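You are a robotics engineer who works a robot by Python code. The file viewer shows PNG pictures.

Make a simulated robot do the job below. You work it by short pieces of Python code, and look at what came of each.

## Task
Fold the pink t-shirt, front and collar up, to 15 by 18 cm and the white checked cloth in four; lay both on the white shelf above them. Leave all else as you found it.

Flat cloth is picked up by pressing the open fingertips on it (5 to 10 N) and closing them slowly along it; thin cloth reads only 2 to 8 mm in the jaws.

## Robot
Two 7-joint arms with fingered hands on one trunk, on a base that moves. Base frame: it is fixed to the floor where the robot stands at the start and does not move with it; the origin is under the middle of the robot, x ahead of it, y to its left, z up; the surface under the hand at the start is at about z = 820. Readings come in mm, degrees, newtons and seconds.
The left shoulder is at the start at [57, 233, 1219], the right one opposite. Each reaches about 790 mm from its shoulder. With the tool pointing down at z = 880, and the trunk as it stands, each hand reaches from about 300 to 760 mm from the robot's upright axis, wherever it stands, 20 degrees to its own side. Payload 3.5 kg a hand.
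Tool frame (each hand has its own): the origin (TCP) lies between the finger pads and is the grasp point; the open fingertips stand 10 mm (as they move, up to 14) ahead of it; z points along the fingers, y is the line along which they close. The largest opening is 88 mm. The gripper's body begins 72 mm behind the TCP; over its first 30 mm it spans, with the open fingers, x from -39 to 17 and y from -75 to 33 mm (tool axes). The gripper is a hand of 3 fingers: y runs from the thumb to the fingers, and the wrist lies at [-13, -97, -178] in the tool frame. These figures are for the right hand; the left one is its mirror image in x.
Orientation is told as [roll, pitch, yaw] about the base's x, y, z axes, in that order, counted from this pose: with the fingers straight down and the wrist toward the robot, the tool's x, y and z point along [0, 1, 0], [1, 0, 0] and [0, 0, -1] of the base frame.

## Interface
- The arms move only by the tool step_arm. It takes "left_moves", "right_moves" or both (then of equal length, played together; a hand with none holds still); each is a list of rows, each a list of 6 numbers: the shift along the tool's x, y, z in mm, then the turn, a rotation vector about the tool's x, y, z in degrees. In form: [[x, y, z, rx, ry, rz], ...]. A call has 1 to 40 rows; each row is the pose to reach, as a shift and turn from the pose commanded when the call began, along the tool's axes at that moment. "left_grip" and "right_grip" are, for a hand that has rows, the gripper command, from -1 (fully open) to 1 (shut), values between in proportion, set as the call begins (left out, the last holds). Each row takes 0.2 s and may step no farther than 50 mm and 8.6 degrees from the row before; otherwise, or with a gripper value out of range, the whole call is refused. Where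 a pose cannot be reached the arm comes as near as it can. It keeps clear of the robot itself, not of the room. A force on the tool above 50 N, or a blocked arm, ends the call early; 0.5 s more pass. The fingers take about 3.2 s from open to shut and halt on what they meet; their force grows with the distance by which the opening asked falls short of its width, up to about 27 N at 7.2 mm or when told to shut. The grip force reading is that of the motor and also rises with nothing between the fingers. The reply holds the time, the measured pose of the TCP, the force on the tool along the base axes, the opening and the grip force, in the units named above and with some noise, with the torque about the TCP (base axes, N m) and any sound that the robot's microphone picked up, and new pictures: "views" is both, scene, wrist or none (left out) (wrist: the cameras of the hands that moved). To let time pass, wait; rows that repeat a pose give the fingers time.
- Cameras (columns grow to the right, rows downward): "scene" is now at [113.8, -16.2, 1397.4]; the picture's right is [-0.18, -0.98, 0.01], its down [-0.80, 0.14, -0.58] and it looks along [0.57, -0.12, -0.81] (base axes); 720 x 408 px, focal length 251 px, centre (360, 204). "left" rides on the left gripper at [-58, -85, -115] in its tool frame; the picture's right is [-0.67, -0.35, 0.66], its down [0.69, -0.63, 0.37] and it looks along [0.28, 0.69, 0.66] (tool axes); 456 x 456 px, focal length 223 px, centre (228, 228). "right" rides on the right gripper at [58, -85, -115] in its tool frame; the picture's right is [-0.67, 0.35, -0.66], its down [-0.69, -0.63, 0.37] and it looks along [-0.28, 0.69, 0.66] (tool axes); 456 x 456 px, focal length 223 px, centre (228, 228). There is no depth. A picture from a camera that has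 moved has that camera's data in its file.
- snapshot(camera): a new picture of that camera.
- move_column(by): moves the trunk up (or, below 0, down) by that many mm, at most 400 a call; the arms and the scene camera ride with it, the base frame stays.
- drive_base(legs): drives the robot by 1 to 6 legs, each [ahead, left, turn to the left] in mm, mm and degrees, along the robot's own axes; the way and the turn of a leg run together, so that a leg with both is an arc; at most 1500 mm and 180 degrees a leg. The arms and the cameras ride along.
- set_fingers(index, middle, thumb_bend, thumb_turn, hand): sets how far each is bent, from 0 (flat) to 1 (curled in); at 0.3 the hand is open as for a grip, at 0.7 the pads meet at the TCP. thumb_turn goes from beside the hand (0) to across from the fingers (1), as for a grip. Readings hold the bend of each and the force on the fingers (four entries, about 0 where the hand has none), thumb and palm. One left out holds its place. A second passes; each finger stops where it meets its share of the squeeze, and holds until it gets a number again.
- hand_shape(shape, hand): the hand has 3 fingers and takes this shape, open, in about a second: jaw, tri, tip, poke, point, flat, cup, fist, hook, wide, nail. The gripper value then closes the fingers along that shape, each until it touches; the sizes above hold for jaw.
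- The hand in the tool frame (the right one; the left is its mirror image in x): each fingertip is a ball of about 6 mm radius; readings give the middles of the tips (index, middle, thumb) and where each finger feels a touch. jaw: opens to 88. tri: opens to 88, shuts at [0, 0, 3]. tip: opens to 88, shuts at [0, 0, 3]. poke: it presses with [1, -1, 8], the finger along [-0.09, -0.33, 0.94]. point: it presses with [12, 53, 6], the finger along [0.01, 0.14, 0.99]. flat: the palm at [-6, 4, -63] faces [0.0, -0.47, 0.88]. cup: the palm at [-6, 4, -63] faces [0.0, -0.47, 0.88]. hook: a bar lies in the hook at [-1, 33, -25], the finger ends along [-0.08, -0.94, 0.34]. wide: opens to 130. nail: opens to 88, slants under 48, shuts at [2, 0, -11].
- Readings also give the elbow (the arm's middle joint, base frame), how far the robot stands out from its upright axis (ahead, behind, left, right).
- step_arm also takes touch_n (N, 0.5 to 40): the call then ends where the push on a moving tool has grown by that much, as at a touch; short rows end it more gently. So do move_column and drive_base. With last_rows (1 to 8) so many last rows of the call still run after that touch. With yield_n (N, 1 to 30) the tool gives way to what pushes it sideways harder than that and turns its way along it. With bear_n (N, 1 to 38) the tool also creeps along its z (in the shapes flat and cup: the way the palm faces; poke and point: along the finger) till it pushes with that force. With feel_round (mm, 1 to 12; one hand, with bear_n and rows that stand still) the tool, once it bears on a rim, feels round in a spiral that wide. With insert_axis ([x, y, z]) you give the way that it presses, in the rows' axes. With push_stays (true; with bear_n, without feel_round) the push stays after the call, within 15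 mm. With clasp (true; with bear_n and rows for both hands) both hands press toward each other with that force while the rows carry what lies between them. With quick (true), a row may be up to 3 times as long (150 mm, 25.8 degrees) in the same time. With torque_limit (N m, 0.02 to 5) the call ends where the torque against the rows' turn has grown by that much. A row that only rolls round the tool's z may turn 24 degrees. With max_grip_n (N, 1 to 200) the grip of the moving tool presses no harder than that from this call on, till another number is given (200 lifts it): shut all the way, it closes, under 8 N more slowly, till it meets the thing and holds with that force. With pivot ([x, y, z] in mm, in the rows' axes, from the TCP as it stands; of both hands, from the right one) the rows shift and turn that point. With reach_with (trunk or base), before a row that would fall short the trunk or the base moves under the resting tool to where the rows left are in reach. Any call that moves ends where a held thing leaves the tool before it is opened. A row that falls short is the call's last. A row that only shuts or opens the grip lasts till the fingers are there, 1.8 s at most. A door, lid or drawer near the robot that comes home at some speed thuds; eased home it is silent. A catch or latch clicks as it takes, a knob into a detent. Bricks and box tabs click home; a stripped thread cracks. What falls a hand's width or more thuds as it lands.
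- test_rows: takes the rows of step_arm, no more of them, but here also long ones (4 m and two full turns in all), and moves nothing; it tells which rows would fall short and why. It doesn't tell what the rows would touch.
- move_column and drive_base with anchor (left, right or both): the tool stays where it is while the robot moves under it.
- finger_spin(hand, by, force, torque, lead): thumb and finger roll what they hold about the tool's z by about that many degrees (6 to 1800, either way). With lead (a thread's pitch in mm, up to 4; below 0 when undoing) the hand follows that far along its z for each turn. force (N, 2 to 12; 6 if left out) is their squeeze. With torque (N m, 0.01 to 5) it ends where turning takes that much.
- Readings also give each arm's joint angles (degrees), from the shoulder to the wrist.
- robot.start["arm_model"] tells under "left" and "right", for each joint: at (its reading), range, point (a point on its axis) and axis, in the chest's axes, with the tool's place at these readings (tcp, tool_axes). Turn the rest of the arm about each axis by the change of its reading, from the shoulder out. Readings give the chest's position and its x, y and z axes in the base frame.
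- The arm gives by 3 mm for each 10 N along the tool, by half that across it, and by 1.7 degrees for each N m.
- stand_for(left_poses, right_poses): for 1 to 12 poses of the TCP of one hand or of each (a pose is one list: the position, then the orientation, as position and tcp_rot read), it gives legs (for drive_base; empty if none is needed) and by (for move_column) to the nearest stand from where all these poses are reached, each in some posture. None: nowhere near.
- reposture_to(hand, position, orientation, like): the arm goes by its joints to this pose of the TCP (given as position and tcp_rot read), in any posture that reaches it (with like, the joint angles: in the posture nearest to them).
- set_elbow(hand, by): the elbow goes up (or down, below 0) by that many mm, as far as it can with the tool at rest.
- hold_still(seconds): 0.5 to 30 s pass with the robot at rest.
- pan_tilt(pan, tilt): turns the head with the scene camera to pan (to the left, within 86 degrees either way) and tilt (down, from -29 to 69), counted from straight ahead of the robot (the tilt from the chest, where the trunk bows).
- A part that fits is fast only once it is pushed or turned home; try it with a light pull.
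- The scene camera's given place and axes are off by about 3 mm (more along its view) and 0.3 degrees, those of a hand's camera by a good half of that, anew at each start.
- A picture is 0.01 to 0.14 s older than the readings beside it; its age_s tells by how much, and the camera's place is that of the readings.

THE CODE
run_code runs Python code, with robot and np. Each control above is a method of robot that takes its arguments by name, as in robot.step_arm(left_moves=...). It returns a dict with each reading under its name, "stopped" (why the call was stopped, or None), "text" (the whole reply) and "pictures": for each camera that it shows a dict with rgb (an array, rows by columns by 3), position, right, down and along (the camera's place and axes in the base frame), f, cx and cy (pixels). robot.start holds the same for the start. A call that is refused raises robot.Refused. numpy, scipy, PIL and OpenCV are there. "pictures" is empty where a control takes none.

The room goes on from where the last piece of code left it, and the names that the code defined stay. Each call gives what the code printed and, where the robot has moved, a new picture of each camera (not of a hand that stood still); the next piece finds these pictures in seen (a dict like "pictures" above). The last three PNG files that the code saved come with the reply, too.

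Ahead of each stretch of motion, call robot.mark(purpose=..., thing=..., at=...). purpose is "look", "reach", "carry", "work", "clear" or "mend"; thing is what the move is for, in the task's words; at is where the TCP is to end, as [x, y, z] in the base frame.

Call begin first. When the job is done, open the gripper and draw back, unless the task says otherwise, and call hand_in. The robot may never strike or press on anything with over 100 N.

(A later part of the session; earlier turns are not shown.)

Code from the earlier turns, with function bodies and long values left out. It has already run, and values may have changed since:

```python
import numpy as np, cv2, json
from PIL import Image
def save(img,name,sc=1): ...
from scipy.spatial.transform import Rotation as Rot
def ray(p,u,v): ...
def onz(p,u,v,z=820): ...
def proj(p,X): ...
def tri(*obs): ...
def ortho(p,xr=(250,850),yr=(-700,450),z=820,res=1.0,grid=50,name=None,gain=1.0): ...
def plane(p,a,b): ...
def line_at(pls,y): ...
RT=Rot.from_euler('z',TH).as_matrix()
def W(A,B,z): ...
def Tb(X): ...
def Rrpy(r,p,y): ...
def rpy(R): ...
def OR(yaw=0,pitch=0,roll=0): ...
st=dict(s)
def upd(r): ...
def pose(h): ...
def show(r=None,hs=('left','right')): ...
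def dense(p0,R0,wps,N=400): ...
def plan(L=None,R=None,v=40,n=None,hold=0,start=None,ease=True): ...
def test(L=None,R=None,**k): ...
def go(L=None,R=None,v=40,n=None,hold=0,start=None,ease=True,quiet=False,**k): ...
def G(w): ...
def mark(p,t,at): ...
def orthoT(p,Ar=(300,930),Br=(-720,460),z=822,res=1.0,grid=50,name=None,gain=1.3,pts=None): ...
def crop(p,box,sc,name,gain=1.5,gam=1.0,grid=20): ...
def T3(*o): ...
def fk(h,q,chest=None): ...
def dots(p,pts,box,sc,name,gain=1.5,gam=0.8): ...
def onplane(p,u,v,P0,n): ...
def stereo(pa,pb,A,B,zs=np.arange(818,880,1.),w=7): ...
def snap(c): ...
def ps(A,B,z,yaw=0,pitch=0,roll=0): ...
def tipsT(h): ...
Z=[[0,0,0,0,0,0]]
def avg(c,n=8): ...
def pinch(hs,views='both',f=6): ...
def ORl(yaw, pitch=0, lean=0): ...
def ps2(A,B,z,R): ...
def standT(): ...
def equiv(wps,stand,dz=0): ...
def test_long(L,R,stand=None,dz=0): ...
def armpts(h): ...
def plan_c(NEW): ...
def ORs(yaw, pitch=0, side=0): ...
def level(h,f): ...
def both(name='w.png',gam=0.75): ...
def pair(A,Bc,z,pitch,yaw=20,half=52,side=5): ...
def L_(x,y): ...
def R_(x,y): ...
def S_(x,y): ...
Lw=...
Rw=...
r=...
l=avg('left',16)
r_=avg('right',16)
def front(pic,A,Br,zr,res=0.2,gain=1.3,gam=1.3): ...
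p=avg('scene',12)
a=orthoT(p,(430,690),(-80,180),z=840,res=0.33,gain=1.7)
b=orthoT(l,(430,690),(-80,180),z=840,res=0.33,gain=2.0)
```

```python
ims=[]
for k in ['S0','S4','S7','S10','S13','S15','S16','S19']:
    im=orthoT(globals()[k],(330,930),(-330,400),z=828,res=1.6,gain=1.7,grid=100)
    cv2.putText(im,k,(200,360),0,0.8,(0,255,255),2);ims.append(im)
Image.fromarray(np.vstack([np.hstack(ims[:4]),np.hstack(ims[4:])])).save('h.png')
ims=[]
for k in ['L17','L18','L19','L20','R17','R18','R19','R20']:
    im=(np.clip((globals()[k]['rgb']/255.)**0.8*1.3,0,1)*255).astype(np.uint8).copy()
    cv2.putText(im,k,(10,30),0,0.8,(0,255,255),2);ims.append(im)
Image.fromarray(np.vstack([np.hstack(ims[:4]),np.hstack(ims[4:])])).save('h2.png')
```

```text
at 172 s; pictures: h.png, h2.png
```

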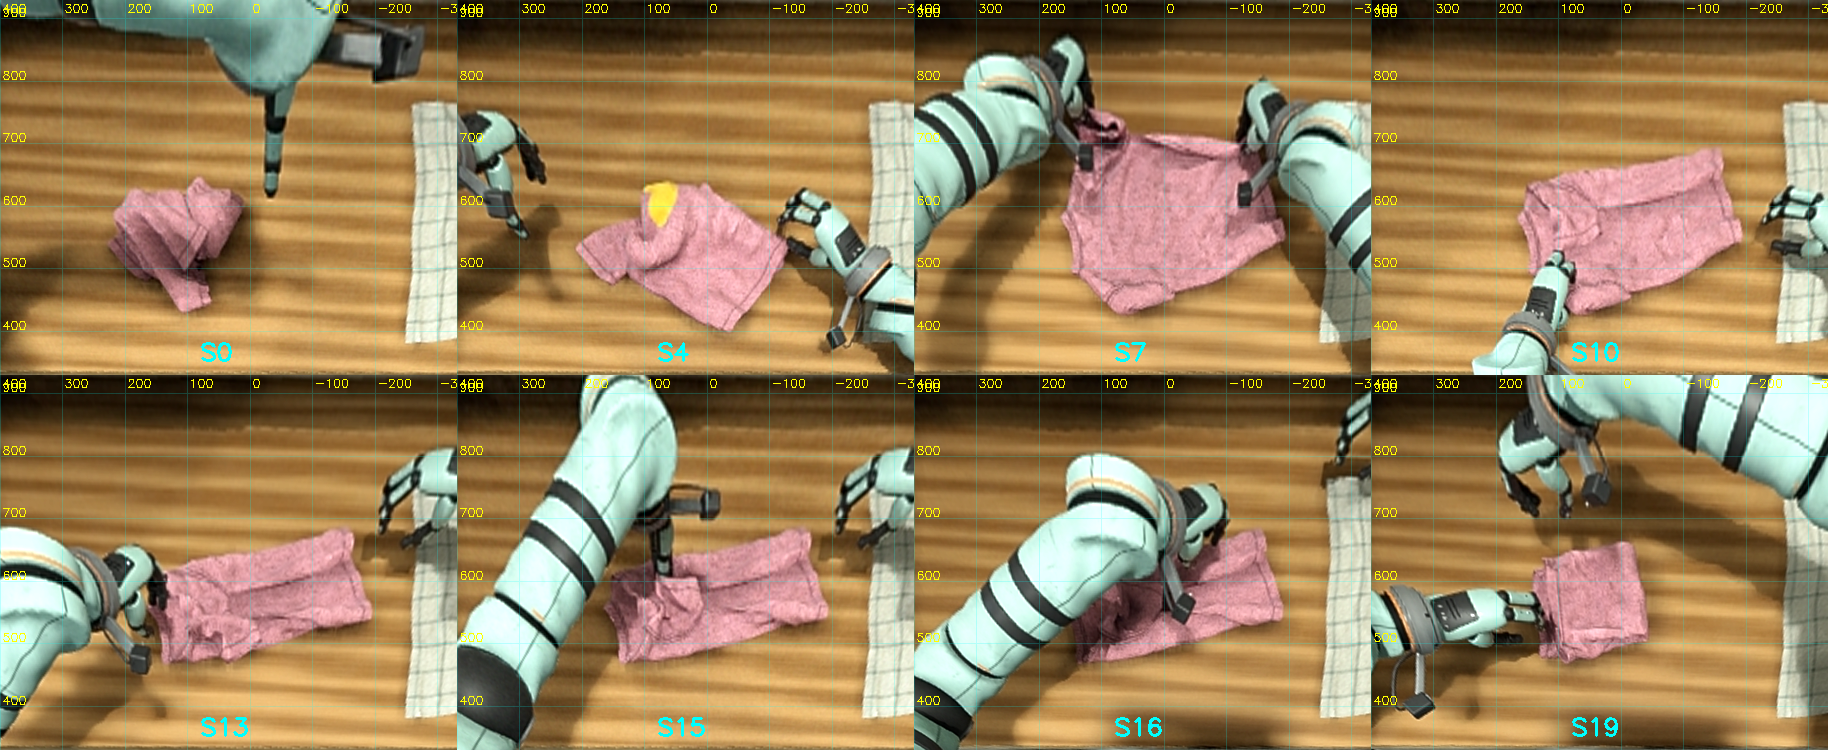

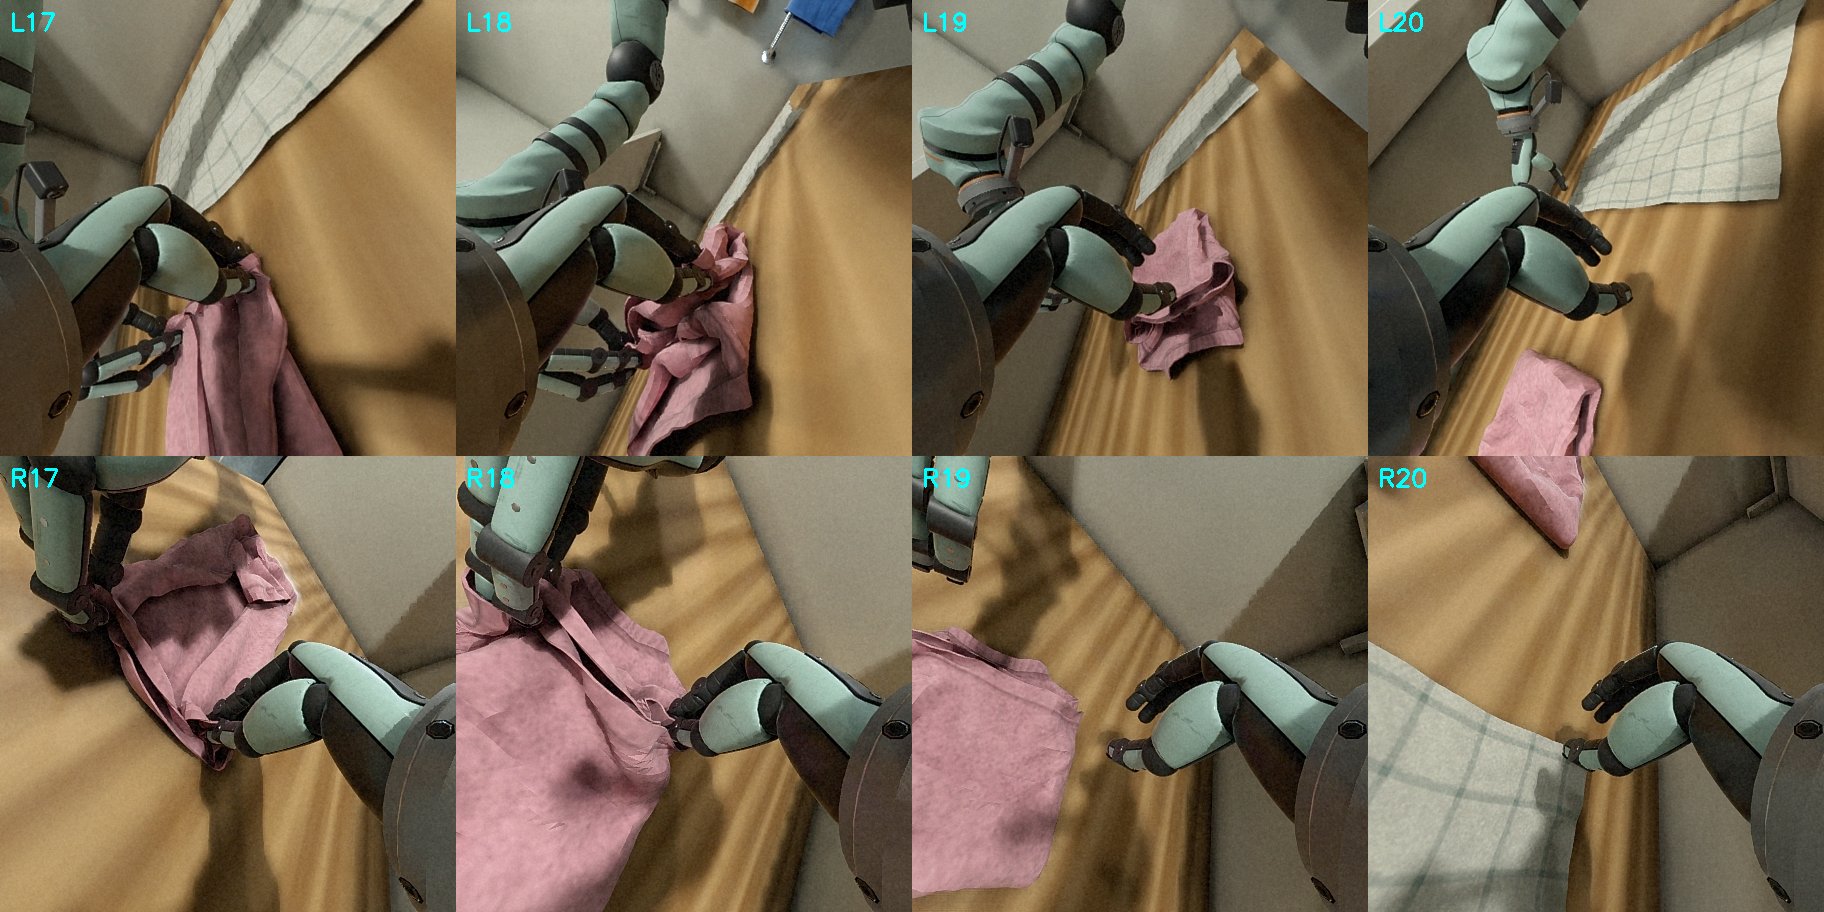

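```python
def RZ(a): return RT@Rot.from_euler('z',a,degrees=True).as_matrix()@RT.T
def spair(A,B,z,th,pitch,half=47,yaw=15,side=6):
    d=np.array([-np.sin(np.radians(th)),np.cos(np.radians(th))])*half
    return (W(A+d[0],B+d[1],z),RZ(th)@ORs(-yaw,pitch,side)),(W(A-d[0],B-d[1],z),RZ(th)@ORs(yaw,pitch,-side))
for a in [(495,28,831,12,0),(495,28,900,12,0),(520,-20,1050,6,-5),(570,-50,1230,0,-15),(835,-52,1203,0,-30),(845,-52,1203,0,-35),(855,-52,1203,0,-38)]:
    l_,r2=spair(*a)
    print(a,test_long([l_],[r2]).replace('\n',' | ')[:300])
```

```text
(495, 28, 831, 12, 0) every row is in reach
(495, 28, 900, 12, 0) every row is in reach
(520, -20, 1050, 6, -5) every row is in reach
(570, -50, 1230, 0, -15) every row is in reach
(835, -52, 1203, 0, -30) every row is in reach
(845, -52, 1203, 0, -35) every row is in reach
(855, -52, 1203, 0, -38) right hand would fall short: row 1 (row 1: the arm is stretched; short by 4.0 mm and 0.0 degrees; the last pose is in reach with the trunk moved by -50.0 mm; with reach_with the robot looks for a place from which the rows are in reach)
at 172 s; pictures: scene
```

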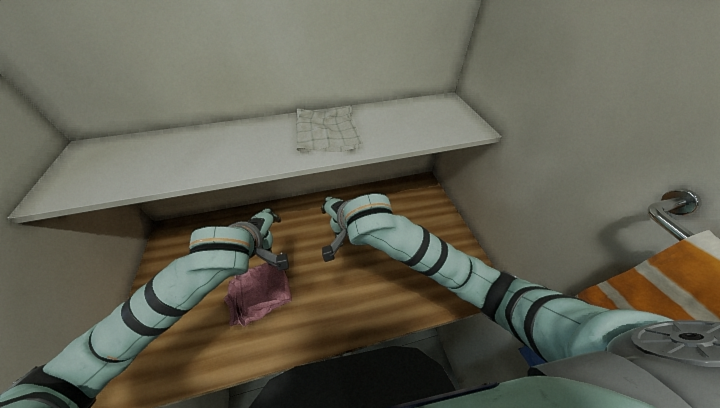

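```python
w1=spair(510,-30,985,6,-3,58);w2=spair(484,24,885,12,0)
Lw=[w1[0],w2[0]];Rw=[w1[1],w2[1]]
r=test(Lw,Rw,v=40)
if 'every row' in r['text']:
    mark('reach','pink t-shirt',W(484,24,885))
    r=go(Lw,Rw,v=40,left_grip=G(40),right_grip=G(40),views='none')
    for h in('left','right'): print(h,tipsT(h))
    l=avg('left',6);r_=avg('right',6);p=avg('scene',6);SH1=(l,r_,p)
    Image.fromarray(np.hstack([crop(l,(156,130,456,456),3,None,1.7,0.85),crop(r_,(0,130,300,456),3,None,1.7,0.85)])).save('w.png')
```

```text
every row is in reach
left fingertips at the last pose, as now bent (base frame): [[527.0, 2.0, 884.0], [530.0, 15.0, 882.0], [430.0, 23.0, 882.0]]
right fingertips at the last pose, as now bent (base frame): [[531.0, -56.0, 885.0], [540.0, -67.0, 883.0], [444.0, -86.0, 882.0]]
t 173.9 stopped: None
left T [473.5  69.6 883.9] rpy [-5.7 -1.4 -2.8] F [-0.1, 0.5, -0.7] w 39.8 gf 0.1 ff [0.1, 0.0, 0.0, 0.0, 0.1, 0.0] elb [ 181.4  294.8 1155. ] q [ -2.  48. -42. 111.  16. -56.  78.]
right T [493.2 -21.5 885.6] rpy [ 5.9 -1.4 26.8] F [1.1, 0.1, -1.0] w 40.5 gf 0.2 ff [0.0, 0.0, 0.0, 0.0, 0.0, 0.1] elb [ 306.5 -352.1 1132. ] q [ 37.  -2. -72.  68.  22. -59.  74.]
left [[498.5  63.3 881.8]
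 [500.3  76.8 880.9]
 [446.5  70.4 880.1]]
right [[513.9  -4.8 884.4]
 [521.  -17.9 883. ]
 [470.1 -32.8 883.5]]
at 174 s; pictures: scene, right, left, w.png
```

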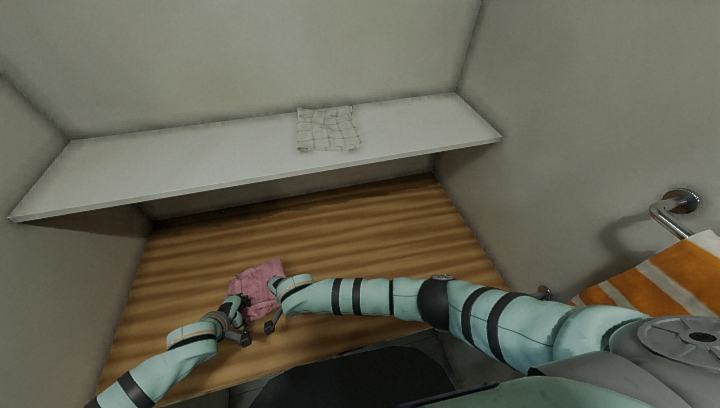

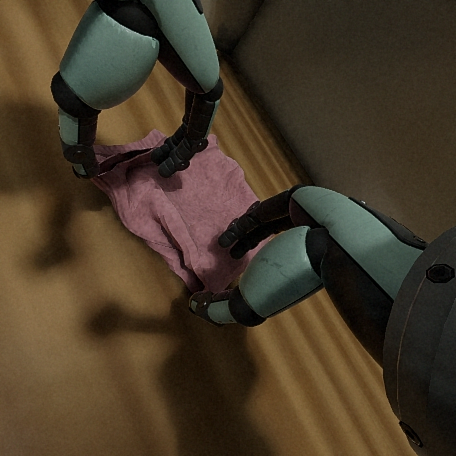

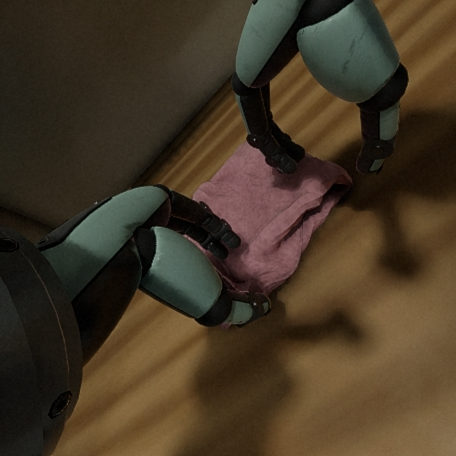

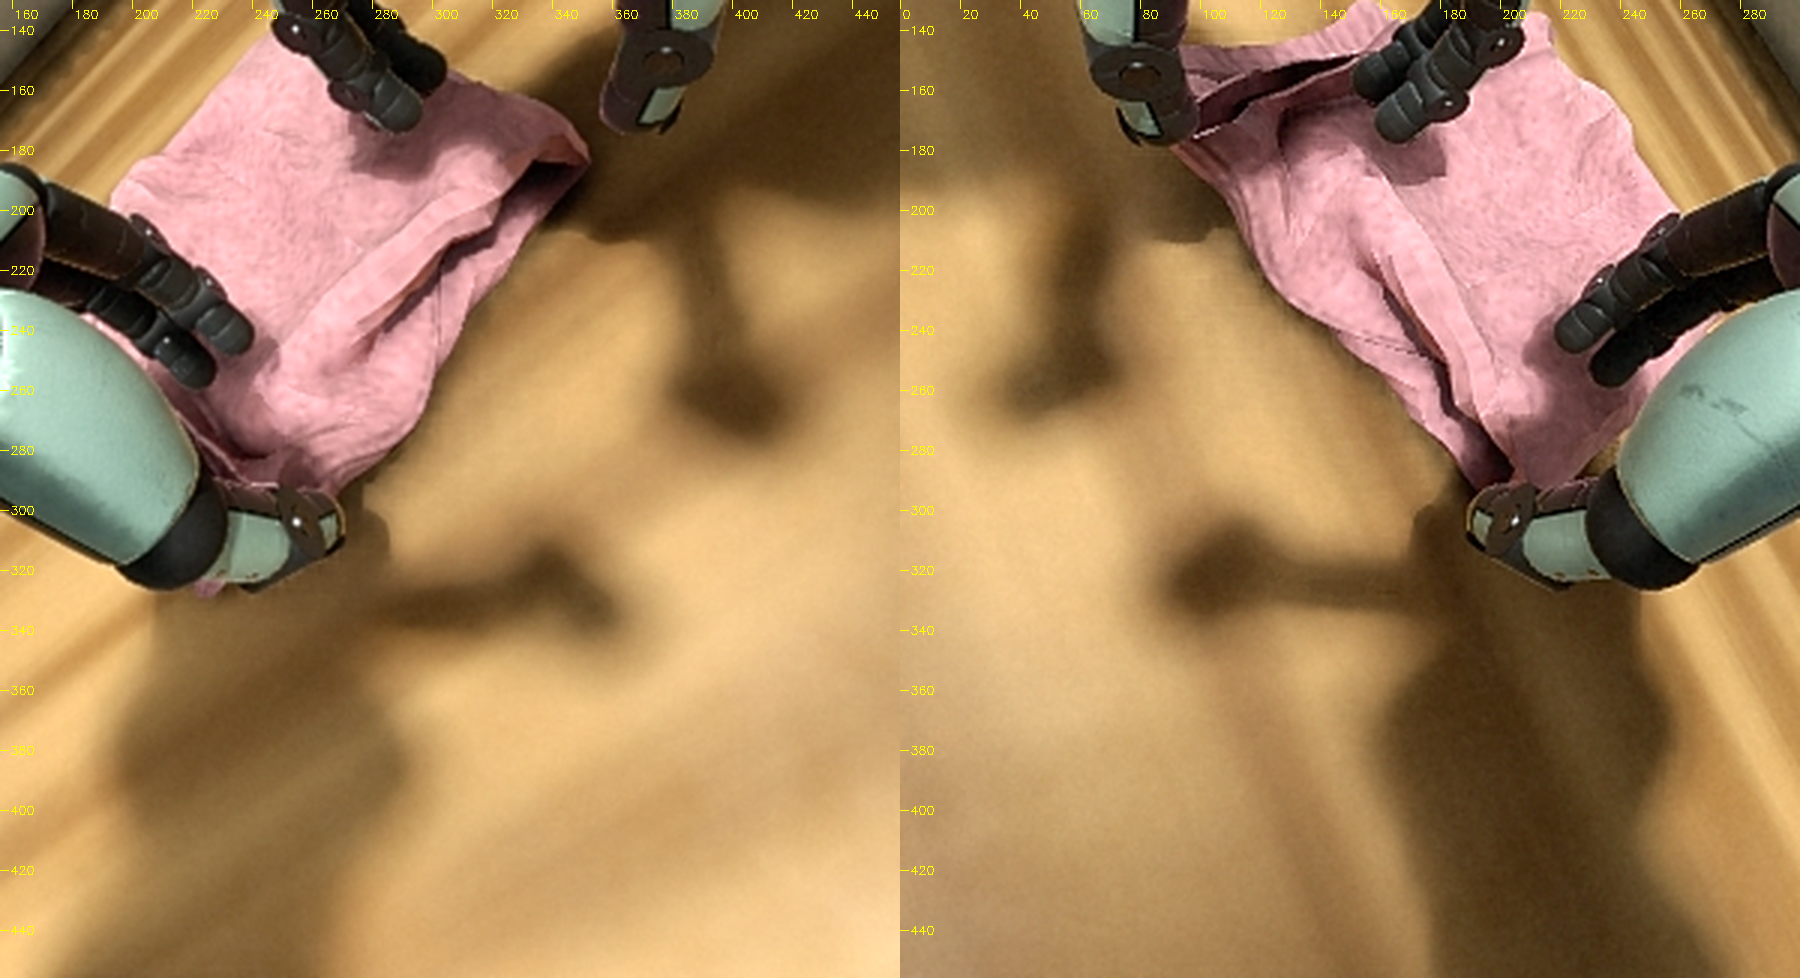

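```python
zs=np.arange(820,872,1.0)
Ar=(440,560);Br=(-60,140);res=0.5
def og(pic,z):
    As=np.arange(Ar[1],Ar[0],-res);Bs=np.arange(Br[1],Br[0],-res)
    BB,AA=np.meshgrid(Bs,As);X=np.stack([AA,BB,np.full_like(BB,z)],-1)@RT.T
    d=X-np.array(pic['position']);zz=d@np.array(pic['along'])
    u=pic['cx']+pic['f']*(d@np.array(pic['right']))/zz;v=pic['cy']+pic['f']*(d@np.array(pic['down']))/zz
    return cv2.remap(pic['rgb'],(u-0.5).astype(np.float32),(v-0.5).astype(np.float32),cv2.INTER_CUBIC)
rows=[]
for z in(824,838,850):
    rows.append(np.hstack([orthoT(q,(440,560),(-60,140),z=z,res=0.33,gain=1.9,grid=20) for q in(l,r_,p)]))
Image.fromarray(np.vstack(rows)).save('o.png')
print(Tb(l['position']),Tb(r_['position']))
Image.fromarray(np.hstack([crop(l,(220,150,370,310),5.5,None,1.6,0.85,10),crop(r_,(80,140,230,300),5.5,None,1.6,0.85,10)])).save('w.png')
```

```text
[ 382.9   27.  1002.2] [ 394.7  -20.6 1003.5]
at 174 s; pictures: o.png, w.png
```

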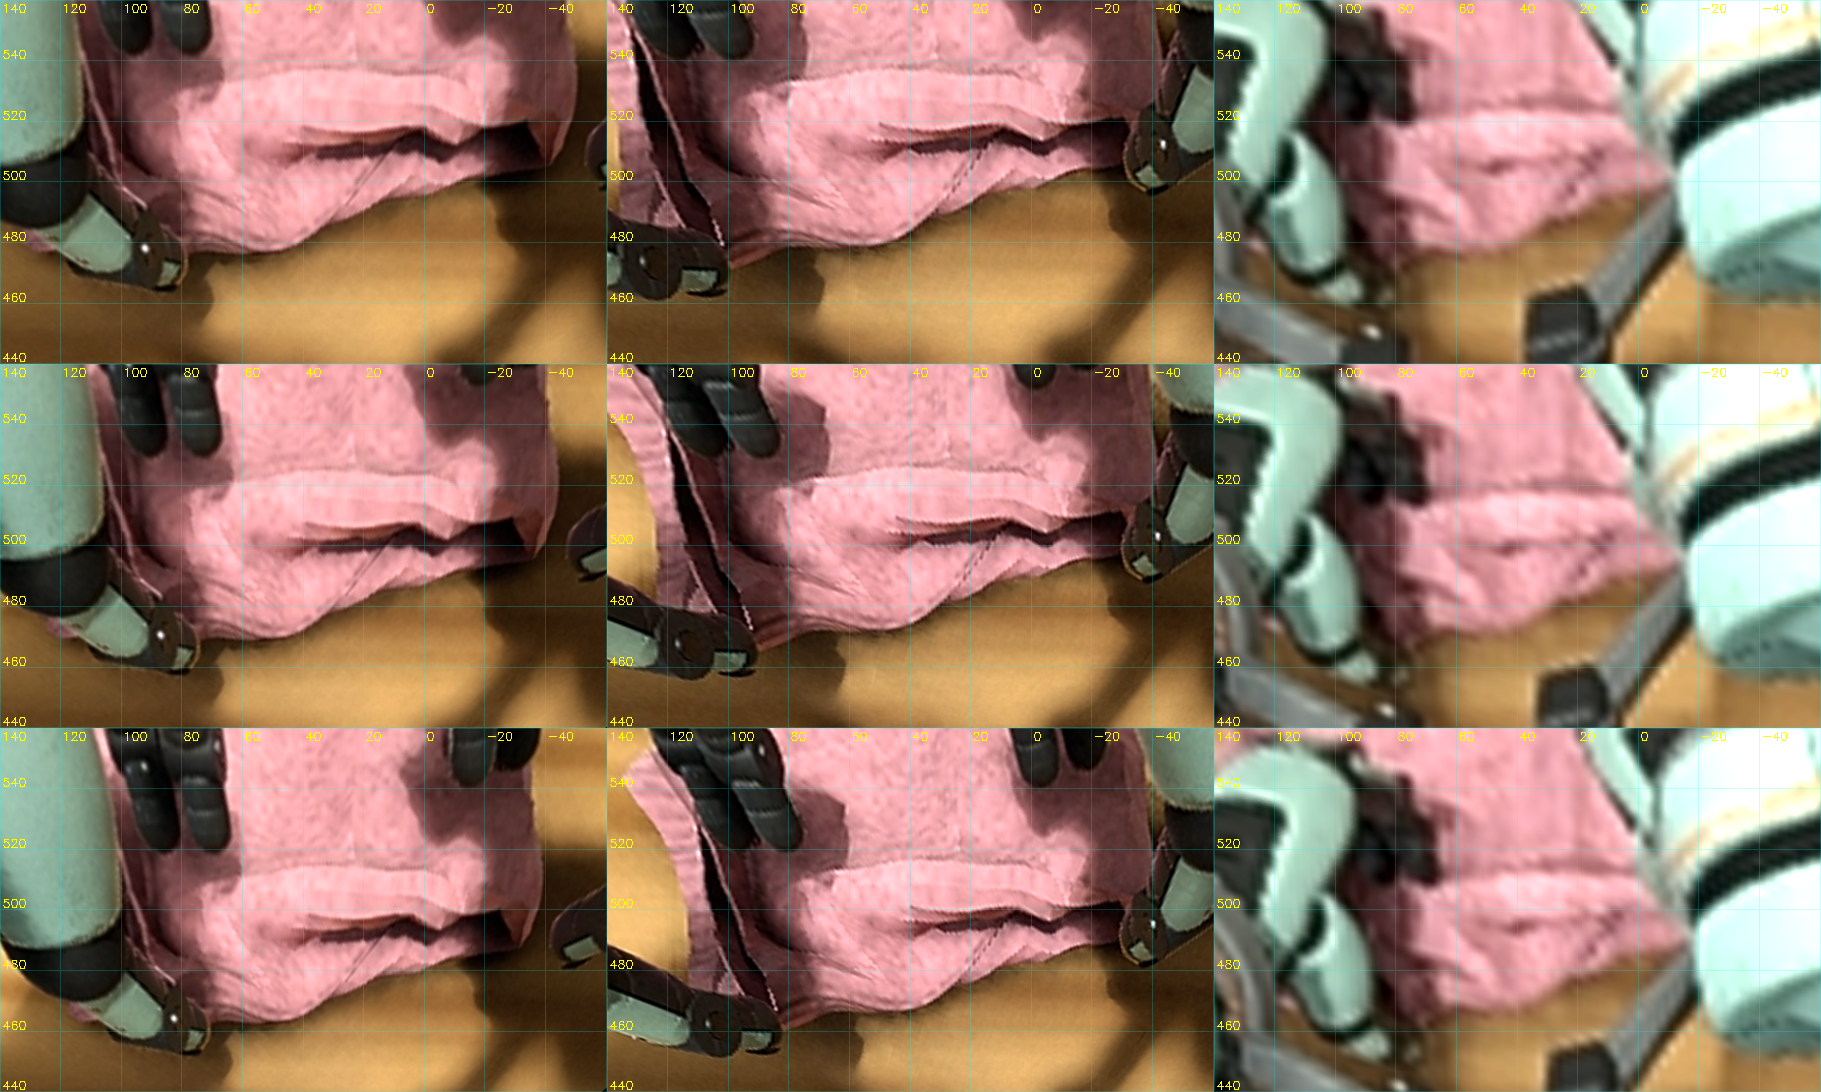

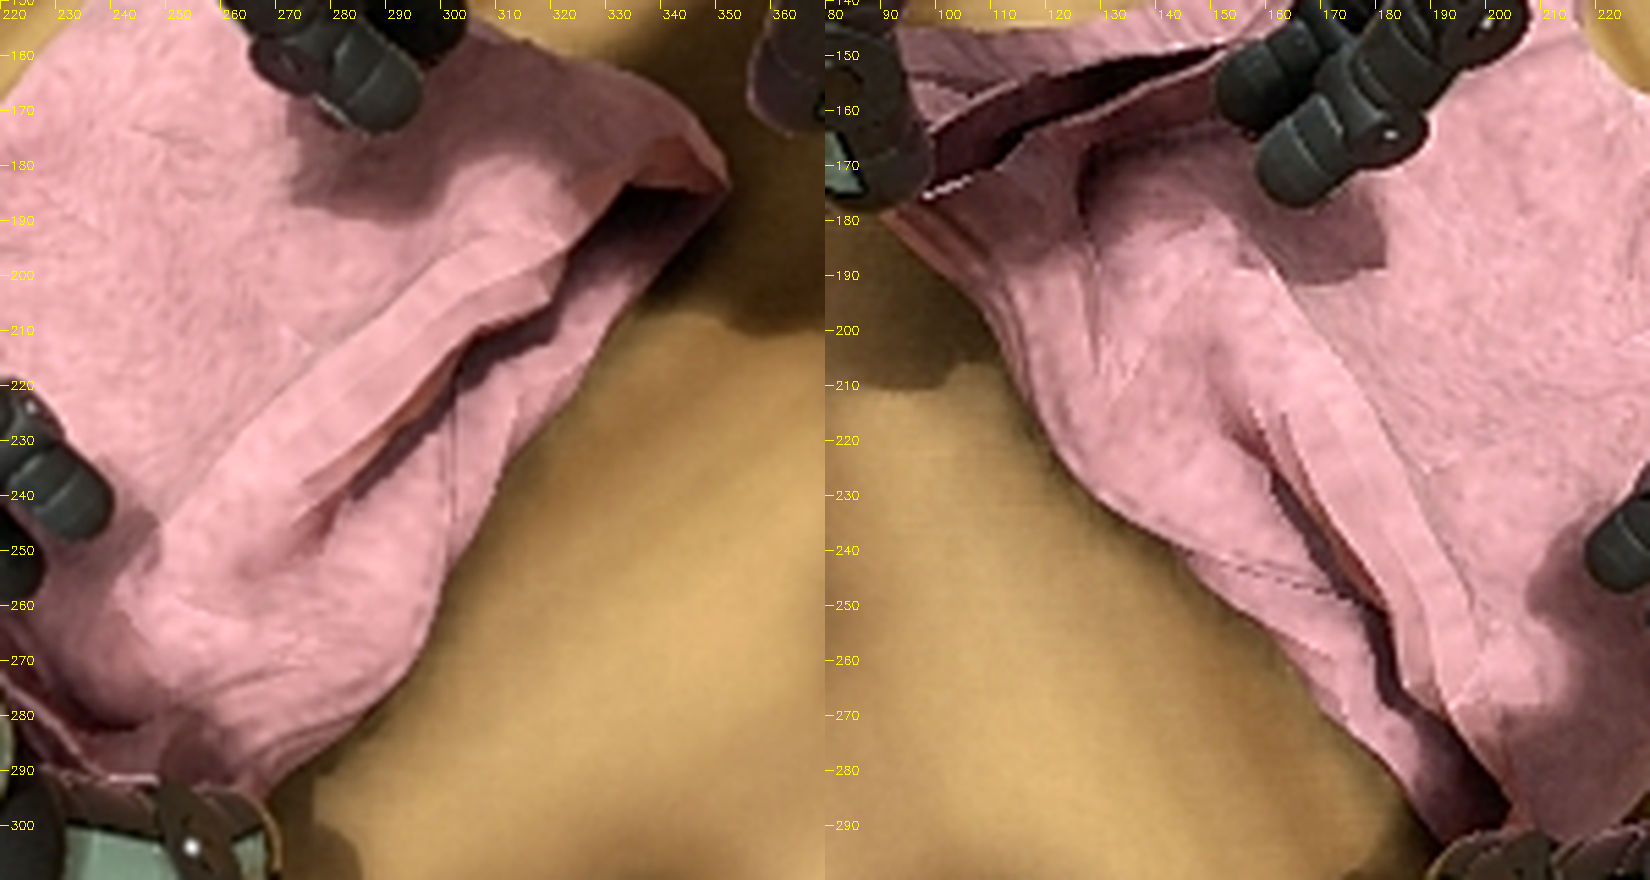

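```python
RL=RZ(12)@ORs(-15,-1,6);RR=RZ(12)@ORs(15,-1,-6)
Lw=[(W(481,73,868),RL),(W(484,74,838),RL)];Rw=[(W(508,-14,868),RR),(W(513,-13,838),RR)]
r=test(Lw,Rw,v=14)
if 'every row' in r['text']:
    mark('reach','pink t-shirt',W(498,30,832))
    r=go(Lw,Rw,v=14,views='none')
    r=upd(robot.step_arm(left_moves=Z*4,right_moves=Z*4,bear_n=7,views='none'));show(r)
    for h in('left','right'): print(h,tipsT(h))
    l=avg('left',4);r_=avg('right',4);p=avg('scene',4);SH2=(l,r_,p)
    Image.fromarray(np.hstack([crop(l,(156,70,456,396),3,None,1.7,0.85),crop(r_,(0,70,300,396),3,None,1.7,0.85)])).save('w.png')
```

```text
every row is in reach
left fingertips at the last pose, as now bent (base frame): [[514.0, 9.0, 837.0], [517.0, 22.0, 836.0], [464.0, 22.0, 834.0]]
right fingertips at the last pose, as now bent (base frame): [[530.0, -57.0, 837.0], [535.0, -71.0, 835.0], [484.0, -80.0, 835.0]]
t 175.3 stopped: None
left T [484.1  74.1 838.6] rpy [-6.1 -2.5 -2.9] F [1.6, 0.5, 3.8] w 39.8 gf 0.1 ff [0.0, 0.0, 0.0, 0.0, 0.0, 0.1] elb [ 185.4  277.1 1140. ] q [ -1.  44. -44.  99.   9. -45.  77.]
right T [512.3 -12.2 838.7] rpy [ 6.  -2.6 27.3] F [0.3, -1.2, -0.2] w 40.2 gf 0.1 ff [0.1, 0.0, 0.1, 0.0, 0.0, 0.0] elb [ 324.  -311.8 1157. ] q [ 45.  -9. -86.  46.  20. -40.  81.]
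t 176.7 stopped: None
left T [483.8  74.  836.8] rpy [-6.1 -2.6 -2.8] F [1.4, 1.1, 3.5] w 39.8 gf 0.1 ff [0.1, 0.0, 0.0, 0.0, 0.0, 0.1] elb [ 185.5  276.1 1140. ] q [ -1.  43. -44.  98.   8. -45.  77.]
right T [512.6 -11.2 835.3] rpy [ 6.  -2.9 27.3] F [0.5, -1.3, 5.2] w 39.8 gf 0.0 ff [0.0, 0.0, 0.0, 0.0, 0.0, 0.0] elb [ 321.3 -306.1 1157. ] q [ 45. -10. -86.  44.  18. -39.  81.]
left [[509.2  67.8 836.3]
 [510.6  81.1 834.3]
 [456.9  74.8 832.4]]
right [[533.1   5.7 834.8]
 [540.8  -7.9 832.9]
 [488.7 -23.3 831.3]]
at 177 s; pictures: scene, right, left, w.png
```

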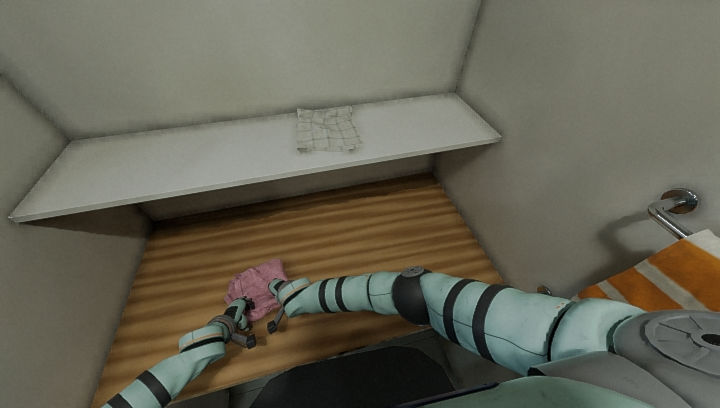

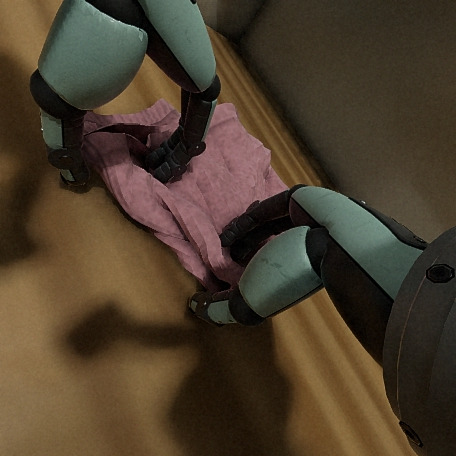

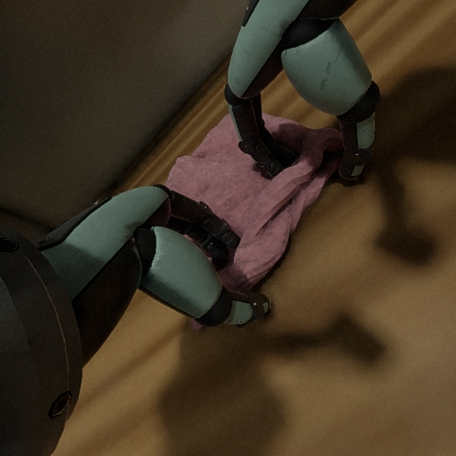

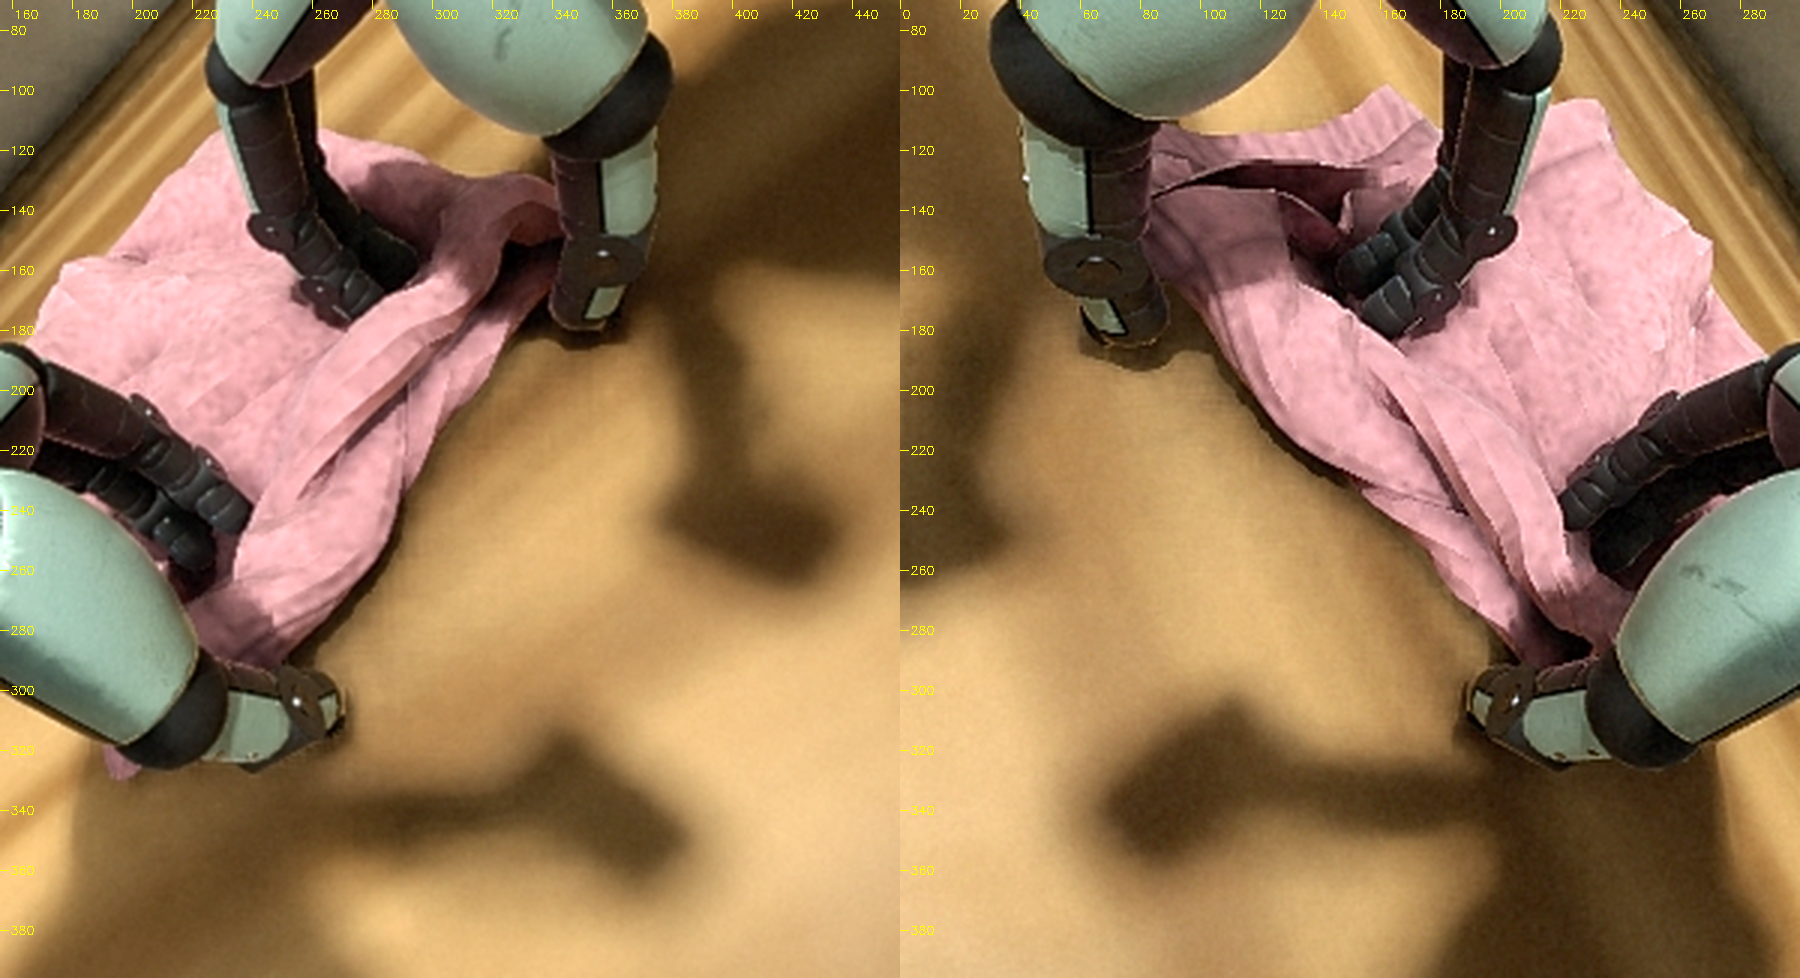

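```python
mark('work','pink t-shirt',W(498,31,833))
RL=RZ(12)@ORs(-15,-5.5,6);RR=RZ(12)@ORs(15,-4,-6)
r=go([(W(485,74,831.5),RL)],[(W(513,-12,831),RR)],n=2,views='none')
for h in('left','right'): print(h,tipsT(h))
r=upd(robot.step_arm(left_moves=Z*2,right_moves=Z*2,bear_n=8,left_grip=1,right_grip=1,views='none'));show(r)
for h in('left','right'): print(h,st[h+'_fingertips'],tipsT(h))
l=avg('left',4);r_=avg('right',4);p=avg('scene',4);SH3=(l,r_,p)
Image.fromarray(np.hstack([crop(l,(156,70,456,396),3,None,1.7,0.85),crop(r_,(0,70,300,396),3,None,1.7,0.85)])).save('w.png')
```

```text
t 177.7 stopped: None
left T [484.2  73.6 833.2] rpy [-5.8 -7.1 -2.6] F [-1.1, -0.4, 9.0] w 40.5 gf 0.1 ff [0.0, 0.1, 0.0, 0.0, 4.2, 0.0] elb [ 168.5  266.1 1130. ] q [ -4.  40. -41.  97.  -2. -40.  78.]
right T [511.8 -11.6 833. ] rpy [ 5.9 -5.9 26.1] F [-0.7, -0.9, 10.6] w 40.7 gf 0.0 ff [0.0, 0.0, 0.0, 0.0, 0.0, 0.0] elb [ 313.5 -308.  1150. ] q [ 42. -10. -85.  44.  10. -39.  87.]
left [[509.6  67.6 834.7]
 [511.2  80.9 832.8]
 [457.   75.3 828.2]]
right [[532.7   4.7 833.8]
 [539.2  -8.3 831.7]
 [487.9 -23.2 827.6]]
t 181.1 stopped: None
left T [485.2  73.6 834. ] rpy [-5.9 -7.2 -2.5] F [0.3, 0.5, 7.8] w 0.0 gf 27.1 ff [0.0, 0.0, 0.1, 0.1, 0.0, 0.1] elb [ 167.5  266.  1130. ] q [ -4.  40. -41.  97.  -2. -40.  78.]
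right T [512.4 -10.9 832.6] rpy [ 6.  -5.8 26.1] F [2.0, 1.9, 7.8] w 14.7 gf 26.6 ff [0.0, 0.0, 0.0, 0.1, 0.0, 0.0] elb [ 313.5 -308.  1150. ] q [ 42. -10. -85.  44.  10. -38.  86.]
left [[-6.1, 6.5, 4.1], [6.4, 6.5, 2.1], [-1.6, -6.6, 3.1]] [[491.7  66.9 831.4]
 [492.2  79.5 832.1]
 [478.9  72.  830.3]]
right [[3.8, 21.5, 2.8], [-8.6, 22.6, 1.4], [0.6, 5.6, -1.6]] [[530.1   2.3 832.4]
 [536.5  -8.4 832.6]
 [517.1  -8.1 834.8]]
at 181 s; pictures: scene, right, left, w.png
```

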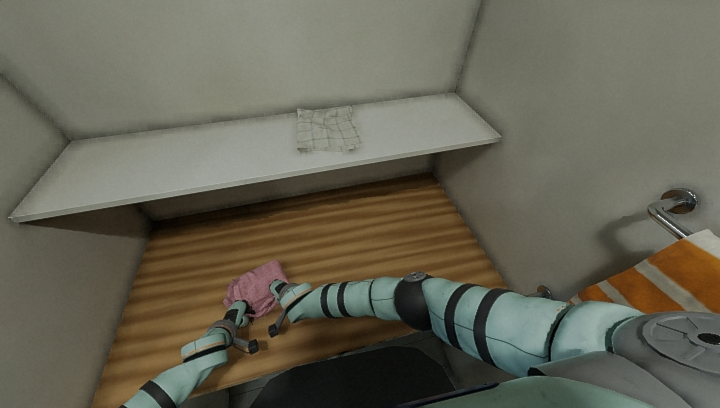

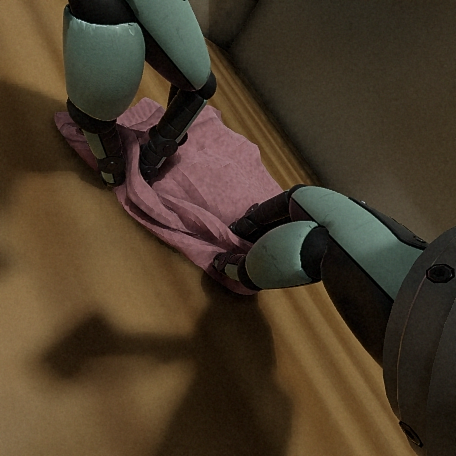

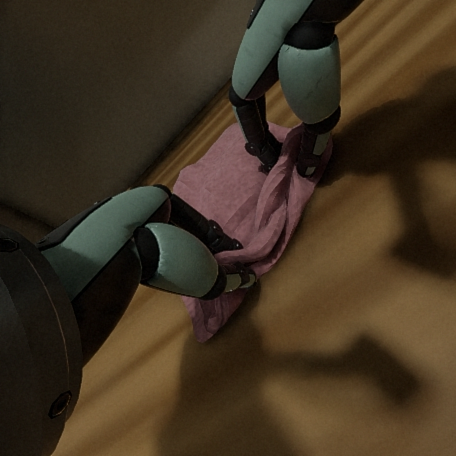

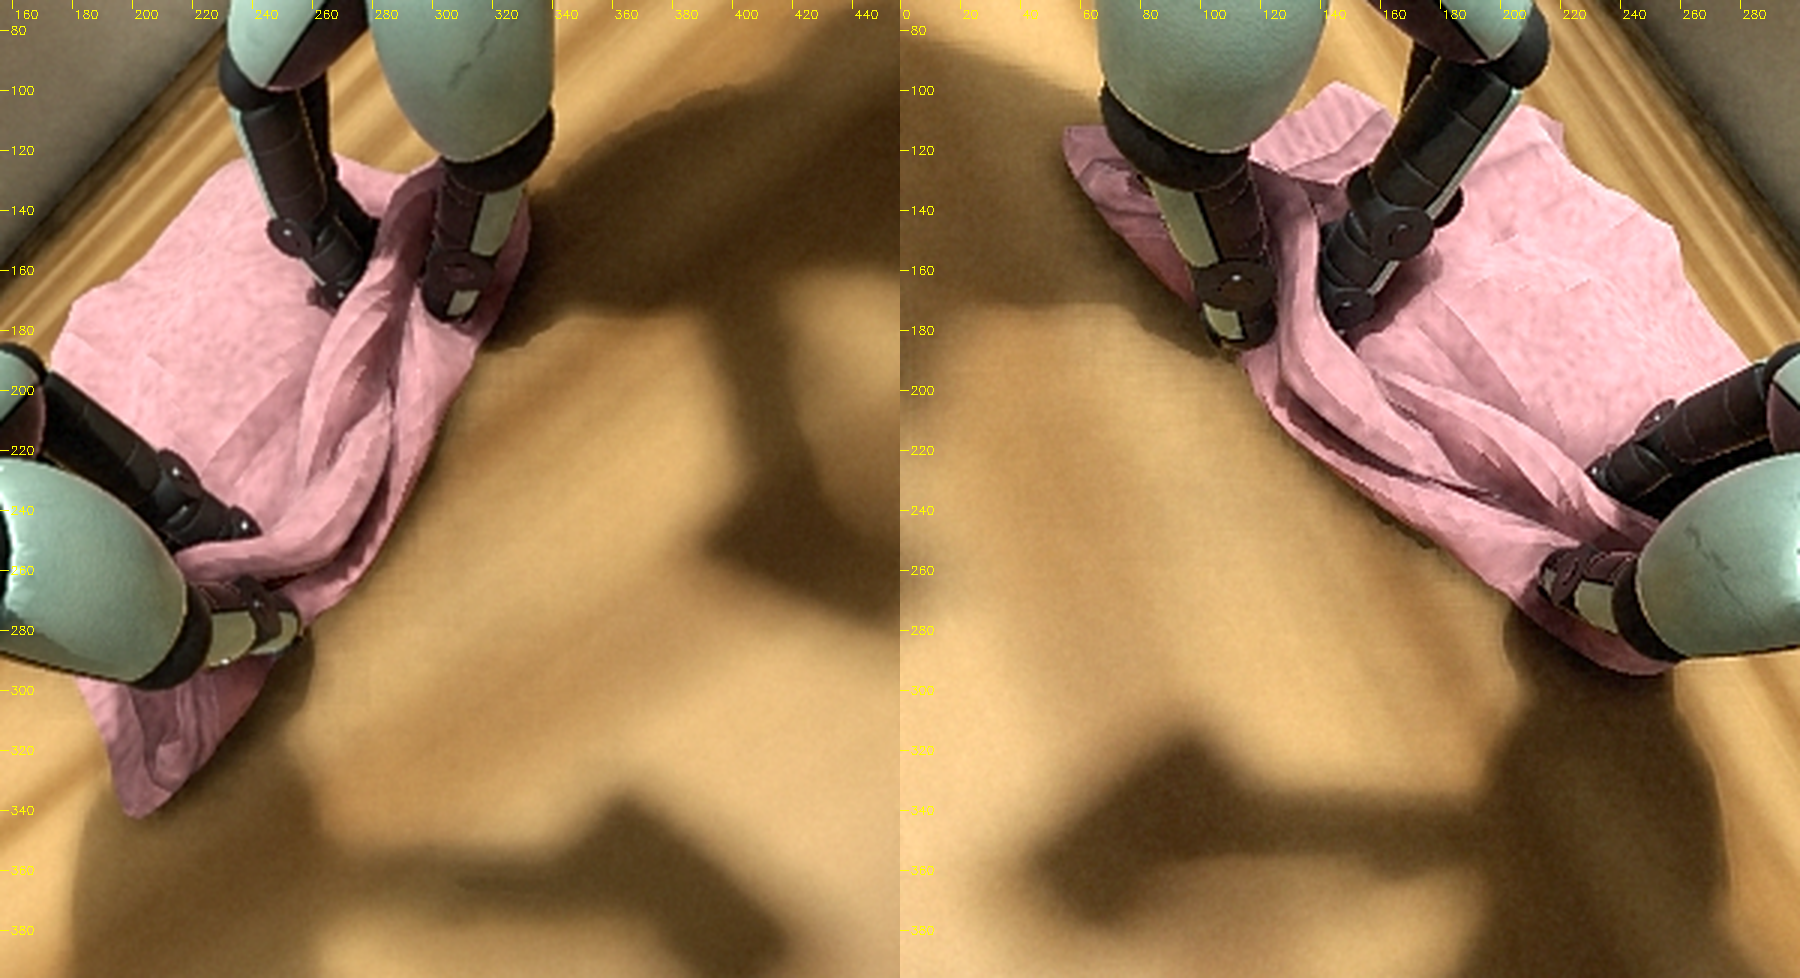

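```python
mark('carry','pink t-shirt',W(505,31,880))
r=go([(W(492,75,880),RL)],[(W(518,-11,880),RR)],v=14,views='none')
for h in('left','right'): print(h,st[h+'_fingertips'],tipsT(h))
l=avg('left',4);r_=avg('right',4);p=avg('scene',4);SH4=(l,r_,p)
Image.fromarray(np.hstack([crop(l,(156,70,456,396),3,None,1.7,0.85),crop(r_,(0,70,300,396),3,None,1.7,0.85)])).save('w.png')
crop(p,(200,245,310,350),9,'c.png',1.7,0.9,10);
```

```text
t 182.5 stopped: None
left T [492.3  74.8 876.8] rpy [-5.8 -7.  -2.5] F [-0.4, -0.9, 2.2] w 0.0 gf 27.0 ff [0.1, 0.0, 0.0, 0.0, 0.0, 0.0] elb [ 172.4  284.7 1146. ] q [ -4.  45. -40. 106.   7. -48.  78.]
right T [518.4 -12.1 876.3] rpy [ 5.5 -5.  26.7] F [0.2, -0.4, -2.0] w 12.2 gf 26.6 ff [0.1, 0.0, 0.1, 0.1, 0.1, 0.1] elb [ 340.8 -335.1 1165. ] q [ 48.  -4. -85.  59.  21. -49.  87.]
left [[-6.1, 6.5, 4.1], [6.4, 6.5, 2.1], [-1.6, -6.6, 3.1]] [[498.9  68.  874.2]
 [499.3  80.6 874.9]
 [486.   73.1 873.1]]
right [[2.9, 21.4, 3.2], [-9.0, 21.5, 1.9], [0.3, 5.9, -0.5]] [[536.3   0.5 875.3]
 [541.7 -10.2 875.4]
 [523.5  -9.2 877.3]]
at 183 s; pictures: scene, right, left, w.png, c.png
```

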